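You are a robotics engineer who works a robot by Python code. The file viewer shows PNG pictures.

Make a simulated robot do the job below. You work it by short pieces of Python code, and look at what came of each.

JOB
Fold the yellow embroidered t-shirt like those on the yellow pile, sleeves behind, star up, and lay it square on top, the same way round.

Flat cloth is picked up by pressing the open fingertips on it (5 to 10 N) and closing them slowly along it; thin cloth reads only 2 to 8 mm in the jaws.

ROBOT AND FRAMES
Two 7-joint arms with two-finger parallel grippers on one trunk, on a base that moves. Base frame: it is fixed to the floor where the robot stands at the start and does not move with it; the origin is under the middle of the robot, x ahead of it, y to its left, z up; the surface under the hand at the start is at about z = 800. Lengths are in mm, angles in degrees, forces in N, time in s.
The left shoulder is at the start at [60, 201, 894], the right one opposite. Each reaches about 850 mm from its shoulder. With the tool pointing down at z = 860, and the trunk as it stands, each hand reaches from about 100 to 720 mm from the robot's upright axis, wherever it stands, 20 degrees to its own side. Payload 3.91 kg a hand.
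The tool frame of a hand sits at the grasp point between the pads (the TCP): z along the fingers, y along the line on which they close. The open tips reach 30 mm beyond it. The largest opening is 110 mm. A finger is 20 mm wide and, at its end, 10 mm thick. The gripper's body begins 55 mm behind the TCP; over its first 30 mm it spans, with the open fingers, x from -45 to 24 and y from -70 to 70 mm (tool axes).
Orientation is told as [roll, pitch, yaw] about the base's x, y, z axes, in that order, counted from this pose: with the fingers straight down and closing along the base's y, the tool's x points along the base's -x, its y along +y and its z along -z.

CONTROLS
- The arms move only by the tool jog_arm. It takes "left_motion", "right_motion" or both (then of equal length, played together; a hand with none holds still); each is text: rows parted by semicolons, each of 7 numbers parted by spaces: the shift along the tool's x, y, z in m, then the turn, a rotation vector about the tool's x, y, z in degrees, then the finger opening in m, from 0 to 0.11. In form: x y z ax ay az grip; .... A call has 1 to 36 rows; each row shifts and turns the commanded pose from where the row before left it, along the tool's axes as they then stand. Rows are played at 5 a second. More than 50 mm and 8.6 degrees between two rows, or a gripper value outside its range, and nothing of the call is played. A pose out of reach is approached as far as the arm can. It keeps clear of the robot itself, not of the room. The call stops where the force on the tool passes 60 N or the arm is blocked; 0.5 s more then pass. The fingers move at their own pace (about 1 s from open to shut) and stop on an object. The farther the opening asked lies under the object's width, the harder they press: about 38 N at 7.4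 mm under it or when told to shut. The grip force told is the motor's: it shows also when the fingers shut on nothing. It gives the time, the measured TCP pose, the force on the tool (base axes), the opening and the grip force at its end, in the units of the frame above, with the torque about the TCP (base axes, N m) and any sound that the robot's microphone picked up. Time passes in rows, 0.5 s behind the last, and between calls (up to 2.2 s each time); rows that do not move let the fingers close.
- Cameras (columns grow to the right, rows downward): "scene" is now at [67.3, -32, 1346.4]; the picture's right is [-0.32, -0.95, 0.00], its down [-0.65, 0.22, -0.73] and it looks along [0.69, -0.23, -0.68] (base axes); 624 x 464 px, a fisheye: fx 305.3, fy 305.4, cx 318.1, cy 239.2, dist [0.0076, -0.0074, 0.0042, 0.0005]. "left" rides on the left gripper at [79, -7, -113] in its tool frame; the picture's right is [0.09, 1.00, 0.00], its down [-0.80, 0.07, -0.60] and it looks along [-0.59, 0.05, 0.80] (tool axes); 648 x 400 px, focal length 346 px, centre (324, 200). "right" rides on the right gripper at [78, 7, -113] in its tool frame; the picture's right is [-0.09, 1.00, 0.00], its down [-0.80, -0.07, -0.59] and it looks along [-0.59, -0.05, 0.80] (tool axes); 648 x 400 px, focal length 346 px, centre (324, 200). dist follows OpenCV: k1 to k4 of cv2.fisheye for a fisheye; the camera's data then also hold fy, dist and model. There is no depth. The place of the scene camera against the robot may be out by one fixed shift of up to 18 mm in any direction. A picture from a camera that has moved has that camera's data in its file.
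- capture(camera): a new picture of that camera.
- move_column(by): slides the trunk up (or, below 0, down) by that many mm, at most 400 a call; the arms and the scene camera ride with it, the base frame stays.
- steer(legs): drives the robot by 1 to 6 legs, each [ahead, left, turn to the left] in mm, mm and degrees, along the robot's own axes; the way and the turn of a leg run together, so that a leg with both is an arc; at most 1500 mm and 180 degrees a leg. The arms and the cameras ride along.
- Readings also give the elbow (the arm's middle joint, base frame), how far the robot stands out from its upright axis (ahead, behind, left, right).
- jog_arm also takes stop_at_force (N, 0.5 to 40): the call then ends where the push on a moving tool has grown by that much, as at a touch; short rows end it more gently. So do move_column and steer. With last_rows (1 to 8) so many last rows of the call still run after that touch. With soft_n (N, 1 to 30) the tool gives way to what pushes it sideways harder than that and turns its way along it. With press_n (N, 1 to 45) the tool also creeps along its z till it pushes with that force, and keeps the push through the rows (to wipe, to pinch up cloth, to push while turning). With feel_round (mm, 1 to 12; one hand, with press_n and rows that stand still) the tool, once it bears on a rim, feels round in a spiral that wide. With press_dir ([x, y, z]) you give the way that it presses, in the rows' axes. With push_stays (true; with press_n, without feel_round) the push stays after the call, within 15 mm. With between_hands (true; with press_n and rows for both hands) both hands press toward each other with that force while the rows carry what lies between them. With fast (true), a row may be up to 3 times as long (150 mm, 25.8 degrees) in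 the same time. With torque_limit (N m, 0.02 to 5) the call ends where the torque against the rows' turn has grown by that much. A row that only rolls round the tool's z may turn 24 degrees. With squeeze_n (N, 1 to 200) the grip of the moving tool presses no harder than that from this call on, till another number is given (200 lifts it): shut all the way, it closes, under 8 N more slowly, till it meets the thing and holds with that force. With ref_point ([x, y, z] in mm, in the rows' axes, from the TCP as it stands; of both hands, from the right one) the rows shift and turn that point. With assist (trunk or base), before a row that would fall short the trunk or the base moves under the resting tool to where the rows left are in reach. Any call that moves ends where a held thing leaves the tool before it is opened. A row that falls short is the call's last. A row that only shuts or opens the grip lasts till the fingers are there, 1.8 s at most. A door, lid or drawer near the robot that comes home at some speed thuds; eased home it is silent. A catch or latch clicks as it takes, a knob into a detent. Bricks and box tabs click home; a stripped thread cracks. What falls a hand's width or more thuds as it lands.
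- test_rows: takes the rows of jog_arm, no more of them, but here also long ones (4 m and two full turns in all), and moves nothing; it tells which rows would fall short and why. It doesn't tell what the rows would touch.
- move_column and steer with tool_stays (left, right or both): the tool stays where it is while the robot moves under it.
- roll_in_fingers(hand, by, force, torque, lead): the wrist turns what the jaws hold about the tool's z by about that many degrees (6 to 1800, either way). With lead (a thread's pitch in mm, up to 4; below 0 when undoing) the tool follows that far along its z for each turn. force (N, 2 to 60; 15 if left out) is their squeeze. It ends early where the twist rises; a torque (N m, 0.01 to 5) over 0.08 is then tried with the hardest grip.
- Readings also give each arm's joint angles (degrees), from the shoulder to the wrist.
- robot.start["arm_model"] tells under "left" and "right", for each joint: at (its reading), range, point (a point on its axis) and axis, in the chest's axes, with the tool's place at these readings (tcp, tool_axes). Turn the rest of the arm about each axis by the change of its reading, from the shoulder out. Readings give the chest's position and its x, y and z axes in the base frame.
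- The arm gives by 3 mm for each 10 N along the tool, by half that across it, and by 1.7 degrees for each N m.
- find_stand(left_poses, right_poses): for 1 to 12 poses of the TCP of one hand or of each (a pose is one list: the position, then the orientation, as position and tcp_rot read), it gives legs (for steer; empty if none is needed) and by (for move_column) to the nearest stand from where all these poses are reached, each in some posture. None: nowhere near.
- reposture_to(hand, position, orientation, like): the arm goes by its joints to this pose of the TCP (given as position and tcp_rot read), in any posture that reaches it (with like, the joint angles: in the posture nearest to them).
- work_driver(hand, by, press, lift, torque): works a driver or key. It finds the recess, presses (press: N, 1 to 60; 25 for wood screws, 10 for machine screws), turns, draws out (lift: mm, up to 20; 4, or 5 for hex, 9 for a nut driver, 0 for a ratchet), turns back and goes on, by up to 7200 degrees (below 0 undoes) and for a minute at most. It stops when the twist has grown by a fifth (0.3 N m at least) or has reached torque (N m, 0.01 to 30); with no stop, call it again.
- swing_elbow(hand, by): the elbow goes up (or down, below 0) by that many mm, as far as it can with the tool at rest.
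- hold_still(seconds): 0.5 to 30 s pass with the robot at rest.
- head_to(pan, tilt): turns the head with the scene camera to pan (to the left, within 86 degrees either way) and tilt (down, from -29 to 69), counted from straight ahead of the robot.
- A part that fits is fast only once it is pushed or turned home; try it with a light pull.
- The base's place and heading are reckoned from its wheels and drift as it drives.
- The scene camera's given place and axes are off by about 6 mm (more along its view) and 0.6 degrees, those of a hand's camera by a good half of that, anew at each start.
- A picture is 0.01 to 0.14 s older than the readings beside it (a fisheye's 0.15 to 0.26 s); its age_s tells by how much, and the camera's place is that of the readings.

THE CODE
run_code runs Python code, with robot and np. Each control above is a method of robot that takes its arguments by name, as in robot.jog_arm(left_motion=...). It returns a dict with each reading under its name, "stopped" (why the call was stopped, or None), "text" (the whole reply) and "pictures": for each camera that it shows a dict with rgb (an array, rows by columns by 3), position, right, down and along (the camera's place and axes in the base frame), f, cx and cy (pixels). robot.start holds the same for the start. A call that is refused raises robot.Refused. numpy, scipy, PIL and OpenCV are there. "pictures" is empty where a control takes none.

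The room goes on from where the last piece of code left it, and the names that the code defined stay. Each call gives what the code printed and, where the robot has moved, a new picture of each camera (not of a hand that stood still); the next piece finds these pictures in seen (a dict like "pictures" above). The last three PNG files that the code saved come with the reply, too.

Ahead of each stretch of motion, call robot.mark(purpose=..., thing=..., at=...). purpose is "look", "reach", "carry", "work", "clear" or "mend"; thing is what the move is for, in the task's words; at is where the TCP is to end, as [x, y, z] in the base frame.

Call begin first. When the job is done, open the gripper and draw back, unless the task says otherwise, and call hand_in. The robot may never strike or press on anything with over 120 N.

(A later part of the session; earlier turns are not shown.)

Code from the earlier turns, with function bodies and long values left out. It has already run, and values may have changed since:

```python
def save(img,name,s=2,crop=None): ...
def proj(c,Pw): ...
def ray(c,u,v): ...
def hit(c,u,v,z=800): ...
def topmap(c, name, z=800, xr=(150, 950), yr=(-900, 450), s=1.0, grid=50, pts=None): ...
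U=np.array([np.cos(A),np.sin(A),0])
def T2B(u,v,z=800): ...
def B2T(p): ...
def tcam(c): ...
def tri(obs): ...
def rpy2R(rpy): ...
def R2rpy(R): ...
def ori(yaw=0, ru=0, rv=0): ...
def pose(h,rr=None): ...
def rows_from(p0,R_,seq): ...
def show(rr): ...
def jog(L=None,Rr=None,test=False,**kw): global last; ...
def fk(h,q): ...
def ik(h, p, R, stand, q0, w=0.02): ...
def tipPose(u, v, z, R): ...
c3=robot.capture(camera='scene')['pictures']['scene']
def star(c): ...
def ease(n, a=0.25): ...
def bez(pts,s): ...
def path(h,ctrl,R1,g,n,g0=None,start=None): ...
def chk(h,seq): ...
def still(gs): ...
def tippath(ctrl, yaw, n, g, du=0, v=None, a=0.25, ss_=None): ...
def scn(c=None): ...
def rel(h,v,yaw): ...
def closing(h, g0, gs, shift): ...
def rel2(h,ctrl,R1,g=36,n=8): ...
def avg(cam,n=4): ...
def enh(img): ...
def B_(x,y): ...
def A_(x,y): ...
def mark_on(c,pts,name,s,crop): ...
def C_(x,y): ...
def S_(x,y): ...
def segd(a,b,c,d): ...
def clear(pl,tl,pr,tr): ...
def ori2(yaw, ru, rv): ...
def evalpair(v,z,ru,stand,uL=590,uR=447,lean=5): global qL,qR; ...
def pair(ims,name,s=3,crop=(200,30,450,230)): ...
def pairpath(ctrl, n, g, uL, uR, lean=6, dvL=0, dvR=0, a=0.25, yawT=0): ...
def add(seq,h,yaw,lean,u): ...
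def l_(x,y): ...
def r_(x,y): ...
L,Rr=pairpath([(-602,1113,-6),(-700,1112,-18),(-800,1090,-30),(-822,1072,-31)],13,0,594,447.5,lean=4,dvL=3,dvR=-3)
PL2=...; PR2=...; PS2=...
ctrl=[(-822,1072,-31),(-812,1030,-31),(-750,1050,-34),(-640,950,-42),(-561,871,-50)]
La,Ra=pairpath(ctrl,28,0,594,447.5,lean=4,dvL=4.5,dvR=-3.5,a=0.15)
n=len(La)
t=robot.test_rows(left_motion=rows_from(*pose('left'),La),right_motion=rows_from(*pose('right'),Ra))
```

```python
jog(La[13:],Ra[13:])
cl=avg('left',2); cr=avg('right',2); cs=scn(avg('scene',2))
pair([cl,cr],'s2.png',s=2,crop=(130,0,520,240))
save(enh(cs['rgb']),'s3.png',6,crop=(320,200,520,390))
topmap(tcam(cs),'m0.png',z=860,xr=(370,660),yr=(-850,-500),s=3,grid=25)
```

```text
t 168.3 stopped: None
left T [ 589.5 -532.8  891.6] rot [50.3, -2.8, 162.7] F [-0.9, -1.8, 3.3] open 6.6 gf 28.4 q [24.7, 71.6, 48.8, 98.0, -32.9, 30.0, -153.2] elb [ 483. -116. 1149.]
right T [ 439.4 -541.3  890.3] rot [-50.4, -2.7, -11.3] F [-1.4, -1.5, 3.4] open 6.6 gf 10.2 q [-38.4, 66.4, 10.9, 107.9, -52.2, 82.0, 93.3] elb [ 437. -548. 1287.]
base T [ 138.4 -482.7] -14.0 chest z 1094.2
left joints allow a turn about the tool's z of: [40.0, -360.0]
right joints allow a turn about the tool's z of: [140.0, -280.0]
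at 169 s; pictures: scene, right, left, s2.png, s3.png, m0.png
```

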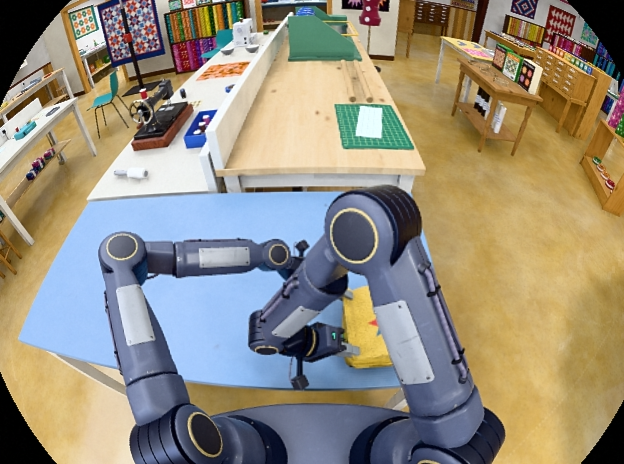

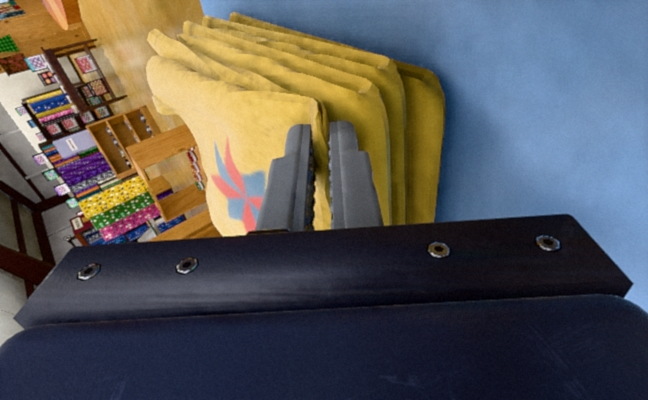

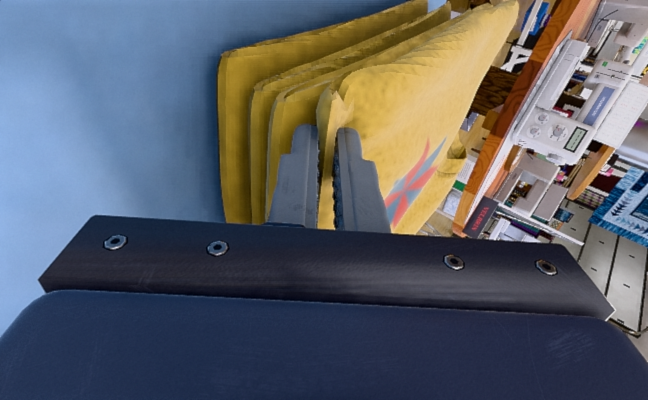

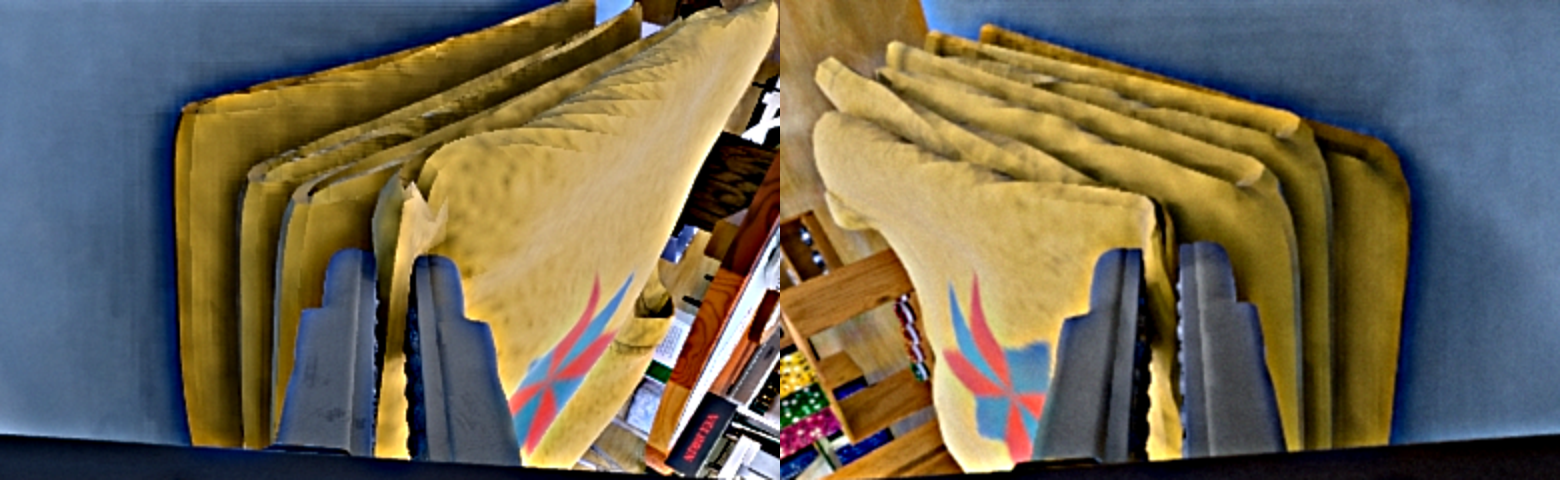

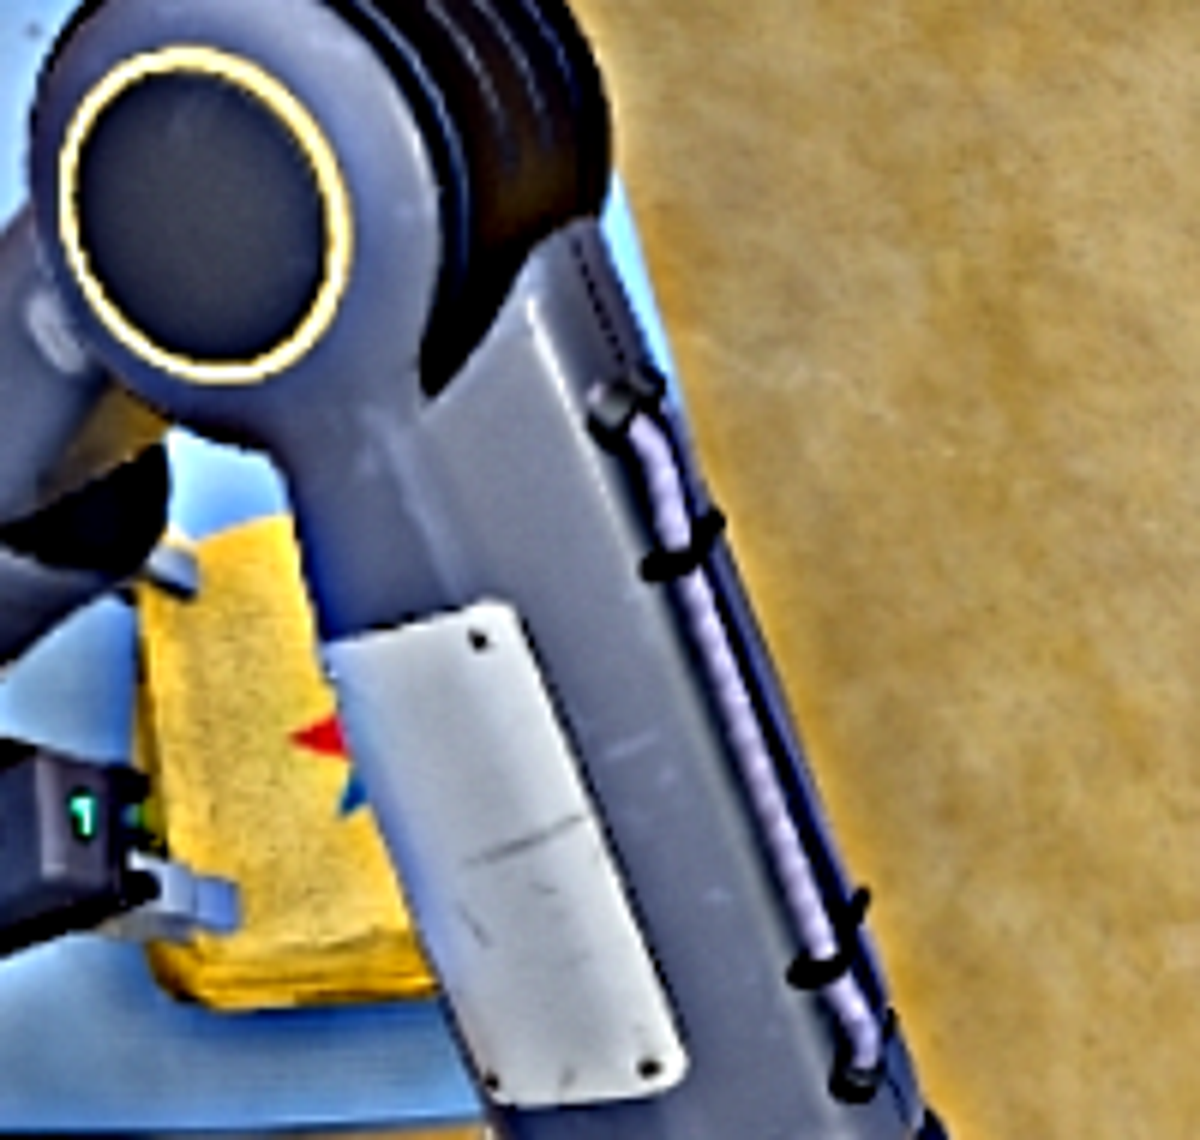

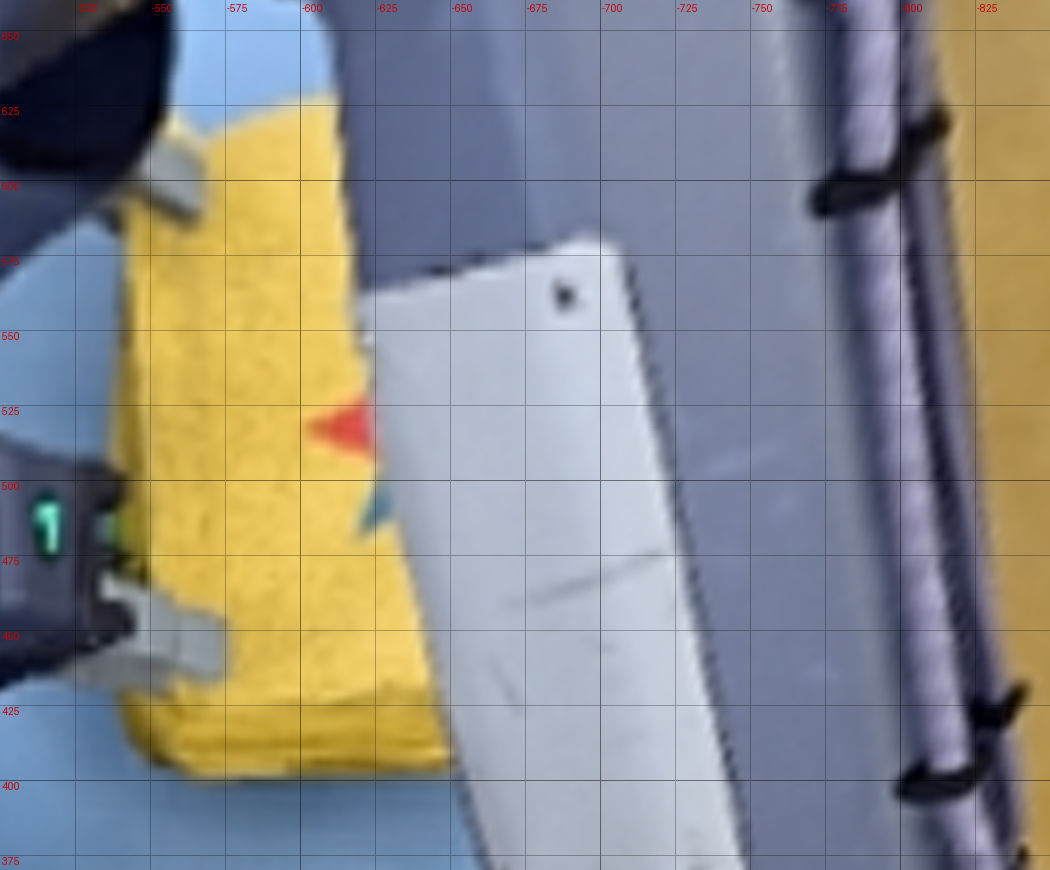

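```python
def atU(c,x,y,u):
    d=ray(c,x,y); p=np.asarray(c['position']); return B2T(p+d*(u-p@U)/(d@U)).round()
print('cam',B2T(cr['position']).round(),B2T(cl['position']).round())
for nm,px in (('pile top collar corner',(185,22)),('pile mid collar',(203,16)),('pile bottom collar',(231,13)),('my hem corner',(153,30)),('my shoulder',(149,60)),('pile top fold corner',(372,85)),('pile mid fold',(395,60)),('pile bottom fold',(440,78)),('my fold corner',(316,98))):
    print(nm,[atU(cr,*px,u) for u in (415,425)])
for nm,px in (('pile top fold',(275,100)),('pile mid fold',(253,92)),('pile bot fold',(220,55)),('my fold',(325,90)),('pile mid collar',(450,3))):
    print(nm,[atU(cl,*px,u) for u in (605,615)])
p,e=tri([(cl,130+540/2,385/2),(cr,130+(1012-780)/2,395/2)]); print('star',B2T(p).round(),e)
```

```text
cam [ 353. -453.  954.] [ 676. -447.  955.]
pile top collar corner [array([ 415., -766.,  846.]), array([ 425., -817.,  828.])]
pile mid collar [array([ 415., -771.,  828.]), array([ 425., -823.,  807.])]
pile bottom collar [array([ 415., -756.,  809.]), array([ 425., -805.,  785.])]
my hem corner [array([ 415., -767.,  872.]), array([ 425., -817.,  859.])]
my shoulder [array([ 415., -691.,  901.]), array([ 425., -729.,  892.])]
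pile top fold corner [array([ 415., -557.,  846.]), array([ 425., -573.,  829.])]
pile mid fold [array([ 415., -569.,  817.]), array([ 425., -588.,  794.])]
pile bottom fold [array([ 415., -538.,  823.]), array([ 425., -552.,  801.])]
my fold corner [array([ 415., -566.,  870.]), array([ 425., -584.,  857.])]
pile top fold [array([ 605., -552.,  845.]), array([ 615., -537.,  861.])]
pile mid fold [array([ 605., -549.,  833.]), array([ 615., -535.,  850.])]
pile bot fold [array([ 605., -567.,  784.]), array([ 615., -550.,  808.])]
my fold [array([ 605., -579.,  853.]), array([ 615., -560.,  867.])]
pile mid collar [array([ 605., -867.,  790.]), array([ 615., -807.,  813.])]
star [ 513. -651.  880.] [array([1.9, 0.6]), array([ 1.9, -0.5])]
at 169 s; pictures: none, as the robot has not moved
```

```python
def shifted(h,ds,gs):
    p,R=pose(h); return [(p+T2B(*d),R,g) for d,g in zip(ds,gs)]
ds=[(0.5,3,4),(1,8,7),(1,8,8),(1,8,9),(1,8,9),(1,8,9)]; gs=[0,0,0,20,20,20]
L=shifted('left',ds,gs); Rr=shifted('right',ds,gs)
jog(L,Rr)
robot.mark(purpose="clear", thing="folded yellow t-shirt on the pile", at=T2B(590,-440,960).round().tolist())
def out(h):
    p,R=pose(h); return path(h,[p+T2B(0,35,4),p+T2B(0,62,30)],R,22,6)
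L=out('left'); Rr=out('right')
t=robot.test_rows(left_motion=rows_from(*pose('left'),L),right_motion=rows_from(*pose('right'),Rr)); print(t['text'])
jog(L,Rr)
cl=avg('left',2); cr=avg('right',2); cs=scn(avg('scene',2))
pair([cl,cr],'s2.png',s=2,crop=(130,0,520,240))
```

```text
t 171.7 stopped: None
left T [ 590.  -525.1  898.5] rot [50.1, -3.0, 162.7] F [-0.3, 0.2, -0.3] open 19.6 gf 0.1 q [25.7, 70.4, 49.6, 98.5, -32.4, 31.2, -153.1] elb [ 479. -111. 1154.]
right T [ 440.2 -534.9  898. ] rot [-50.1, -2.6, -11.3] F [-1.1, 0.2, -0.4] open 19.6 gf 0.0 q [-38.9, 65.5, 11.4, 107.2, -51.2, 83.1, 92.4] elb [ 433. -549. 1292.]
base T [ 138.4 -482.6] -14.0 chest z 1094.1
left joints allow a turn about the tool's z of: [40.0, -360.0]
right joints allow a turn about the tool's z of: [140.0, -280.0]
every row is in reach
t 173.6 stopped: None
left T [ 589.7 -463.6  928.9] rot [50.2, -2.5, 162.8] F [-0.4, 0.3, -0.4] open 22.8 gf 0.0 q [35.5, 64.9, 55.2, 101.6, -30.3, 38.3, -157.2] elb [ 441.  -63. 1168.]
right T [ 440.  -472.1  928.1] rot [-50.2, -2.6, -11.3] F [-1.1, 0.3, -0.1] open 22.4 gf 0.1 q [-44.4, 66.9, 14.1, 96.3, -45.6, 91.6, 88.6] elb [ 416. -523. 1293.]
base T [ 138.4 -482.6] -14.0 chest z 1094.1
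left joints allow a turn about the tool's z of: [40.0, -360.0]
right joints allow a turn about the tool's z of: [130.0, -270.0]
at 174 s; pictures: scene, right, left, s2.png
```

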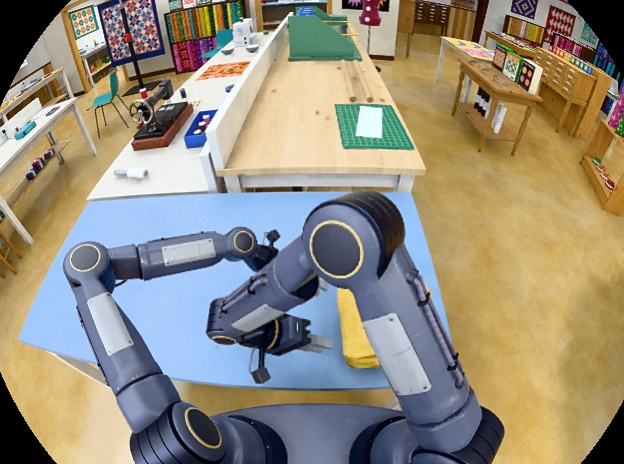

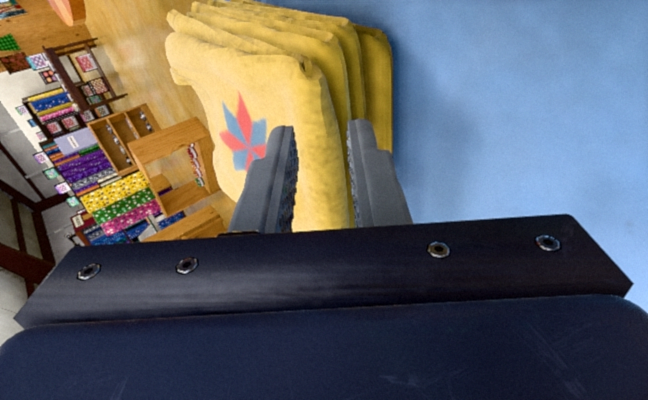

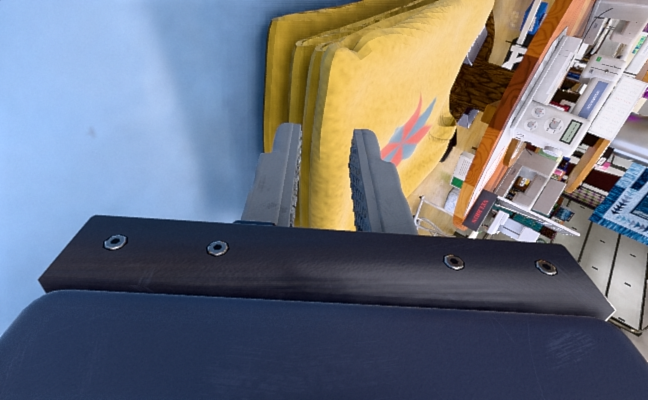

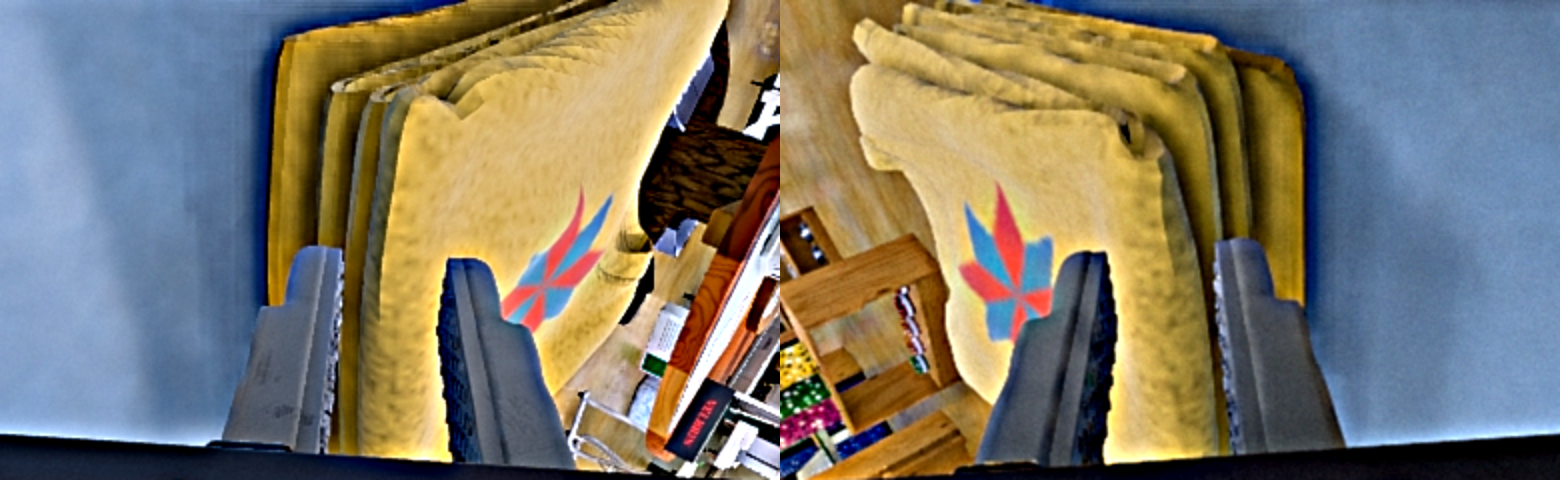

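```python
robot.mark(purpose="clear", thing="folded yellow t-shirt on the pile", at=T2B(420,-800,1140).round().tolist())
L=path('left',[T2B(585,-430,1040),T2B(560,-330,1110)],ori(-150),80,17)
Rr=path('right',[T2B(440,-450,1100),T2B(425,-620,1140),T2B(420,-800,1140)],ori(0),80,17)
print(chk('left',L),chk('right',Rr))
t=robot.test_rows(left_motion=rows_from(*pose('left'),L),right_motion=rows_from(*pose('right'),Rr)); print(t['text'])
if 'every row' in t['text']:
    jog(L,Rr)
    cl=avg('left',3); cr=avg('right',3); cs=scn(avg('scene',4))
    save(cs['rgb'],'s3.png',8,crop=(325,260,475,390))
    topmap(tcam(cs),'m0.png',z=870,xr=(370,660),yr=(-830,-500),s=3,grid=25)
    topmap(tcam(cr),'m2.png',z=870,xr=(370,660),yr=(-830,-500),s=3,grid=25)
```

```text
(np.float64(16.6), 4.2) (np.float64(32.5), 3.6)
every row is in reach
t 178.2 stopped: None
left T [ 561.  -330.7 1110.4] rot [-0.2, -0.2, -164.0] F [-0.3, 0.1, -0.1] open 80.1 gf 0.0 q [13.3, 22.4, 41.8, 96.6, -33.0, 78.9, -112.4] elb [ 317. -145. 1377.]
right T [ 420.2 -800.  1140.4] rot [-0.1, -0.2, -14.0] F [-0.2, 0.0, 0.1] open 80.5 gf 0.0 q [-0.7, -14.3, -5.3, 113.5, -21.8, 79.6, -0.7] elb [ 111. -796. 1401.]
base T [ 138.4 -482.6] -14.0 chest z 1093.3
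left joints allow a turn about the tool's z of: [80.0, -300.0]
right joints allow a turn about the tool's z of: [180.0, -180.0]
at 178 s; pictures: scene, right, left, s3.png, m0.png, m2.png
```

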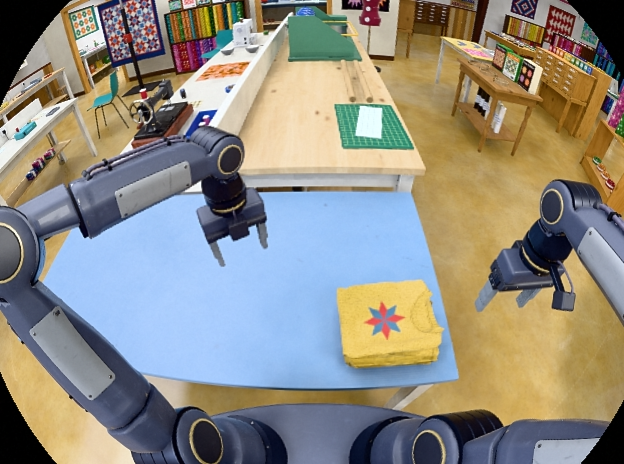

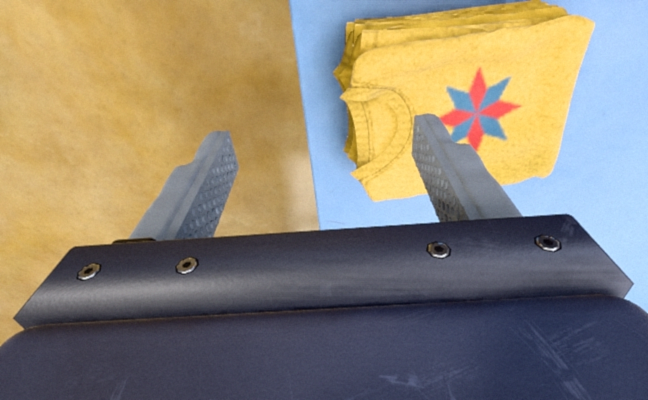

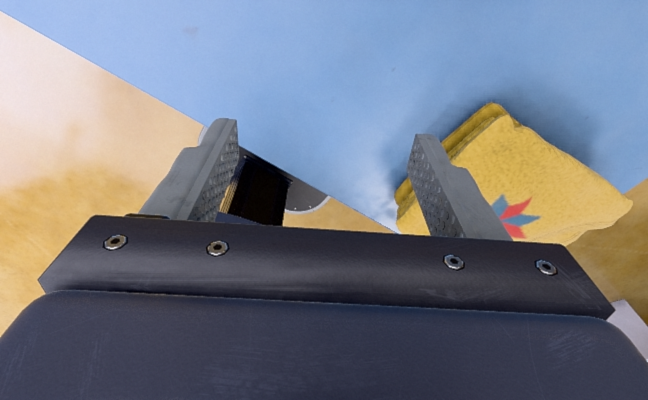

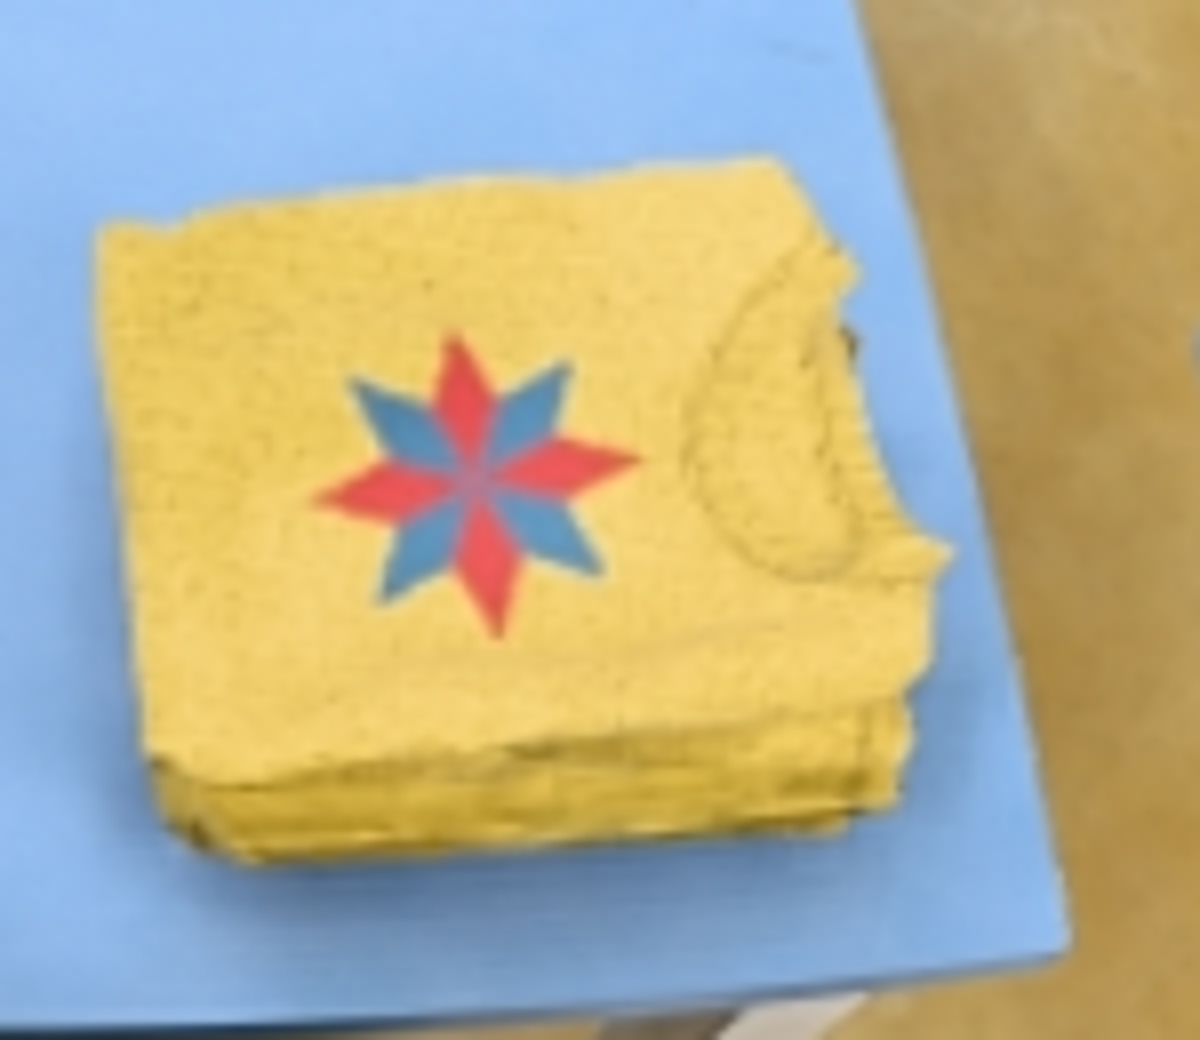

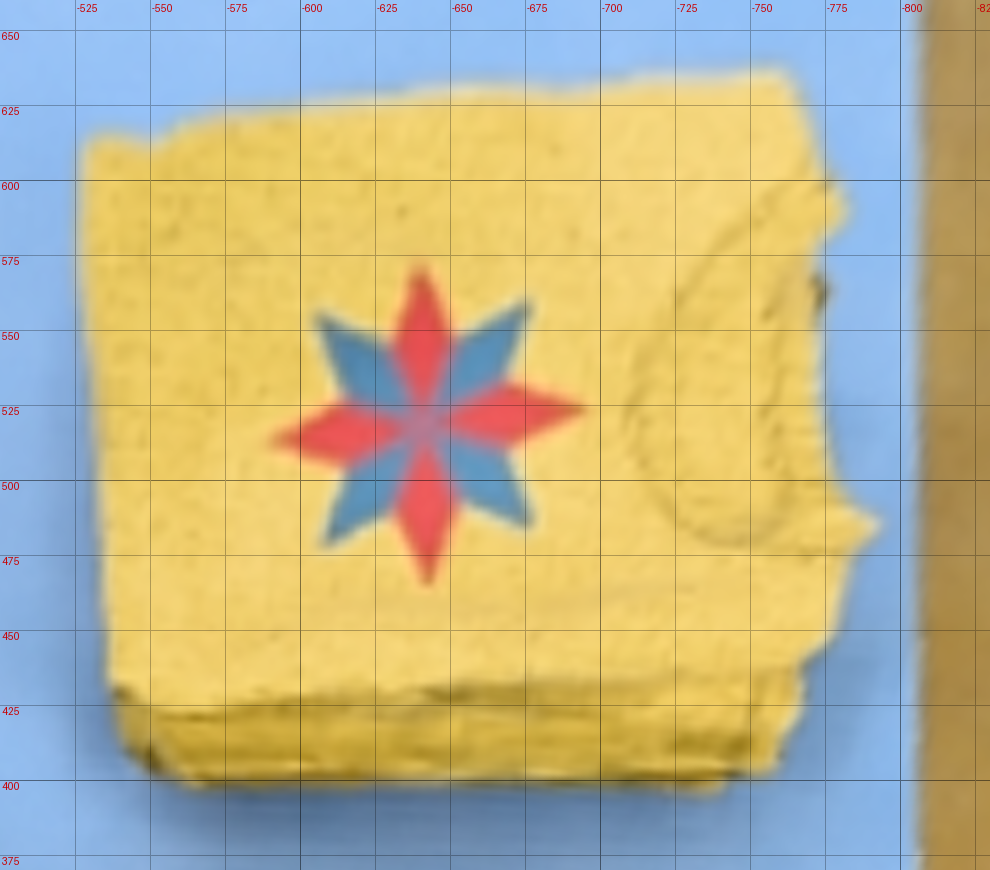

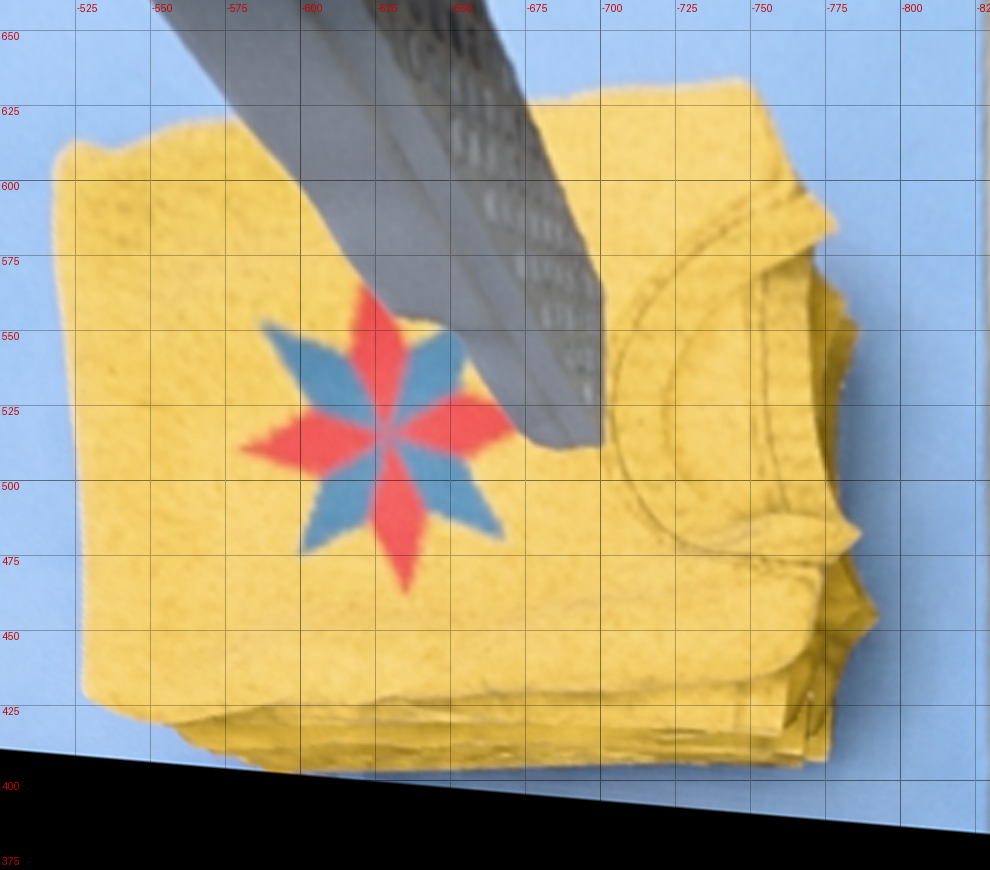

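```python
def frommap(c,x,y,z): return (c,*proj(c,T2B(660-y/3,-500-x/3,z)))
res={}
for nm,a,b in (('star',(424,425),(387,436)),('star L',(268,440),(237,449)),('star near',(428,587),(406,597)),('neck near',(885,524),(863,534)),('neck far',(850,210),(838,227)),('far shoulder',(785,68),(748,80)),('far fold',(85,140),(60,148)),('near fold',(108,690),(84,692))):
    p,e=tri([frommap(cs,*a,870),frommap(cr,*b,870)]); res[nm]=B2T(p); print(nm,B2T(p).round(),e)
p,e=tri([frommap(PS2,430,413,840),(c3,573.5,287)]); print('old star',B2T(p).round(),e)
last=robot.hold_still(seconds=2)
c9=scn(avg('scene',4)); print('change after 2 s', np.abs(c9['rgb'][270:375,330:450].astype(float)-cs['rgb'][270:375,330:450]).mean())
save(cr['rgb'],'s1.png',4.5,crop=(320,0,610,215))
```

```text
star [ 507. -637.  889.] [array([0. , 0.5]), array([0.1, 1.2])]
star L [ 505. -587.  885.] [array([0. , 0.4]), array([0.1, 0.9])]
star near [ 458. -640.  882.] [array([0.1, 0.4]), array([0.1, 1. ])]
neck near [ 477. -788.  886.] [array([0.1, 0.4]), array([0.2, 0.9])]
neck far [ 583. -780.  877.] [array([-0. ,  0.9]), array([0.1, 2. ])]
far shoulder [ 620. -752.  891.] [array([-0.1,  0.9]), array([-0.1,  1.8])]
far fold [ 605. -527.  881.] [array([-0. ,  0.5]), array([0. , 1.1])]
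near fold [ 427. -535.  880.] [array([-0. , -0.2]), array([ 0. , -0.4])]
old star [ 523. -641.  853.] [array([-0.2, -2.4]), array([0.4, 2.1])]
change after 2 s 0.6262962962962964
at 180 s; pictures: scene, s1.png
```

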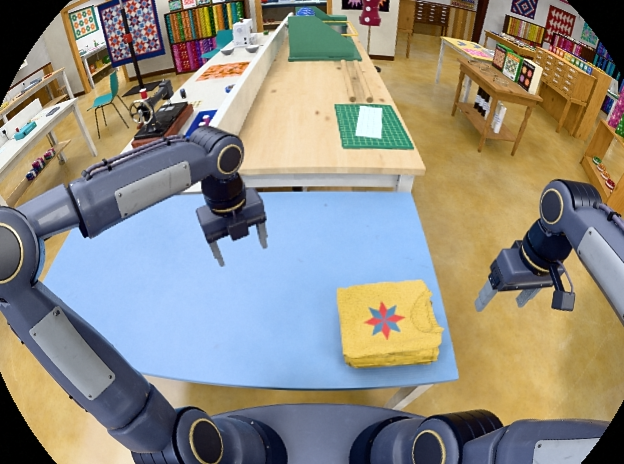

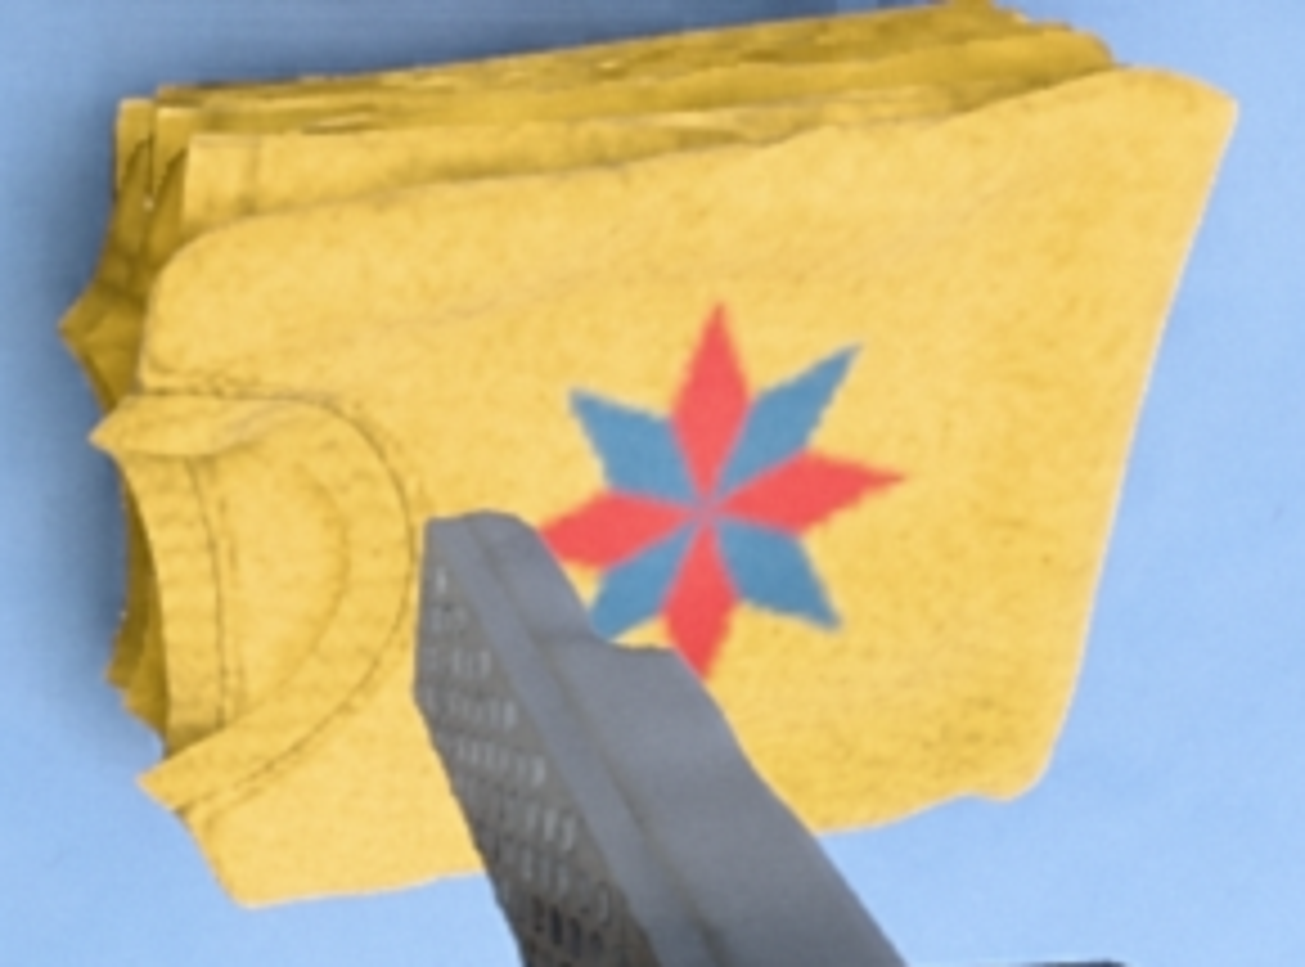

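Request:
hand_in()

```text
Handed in.
```

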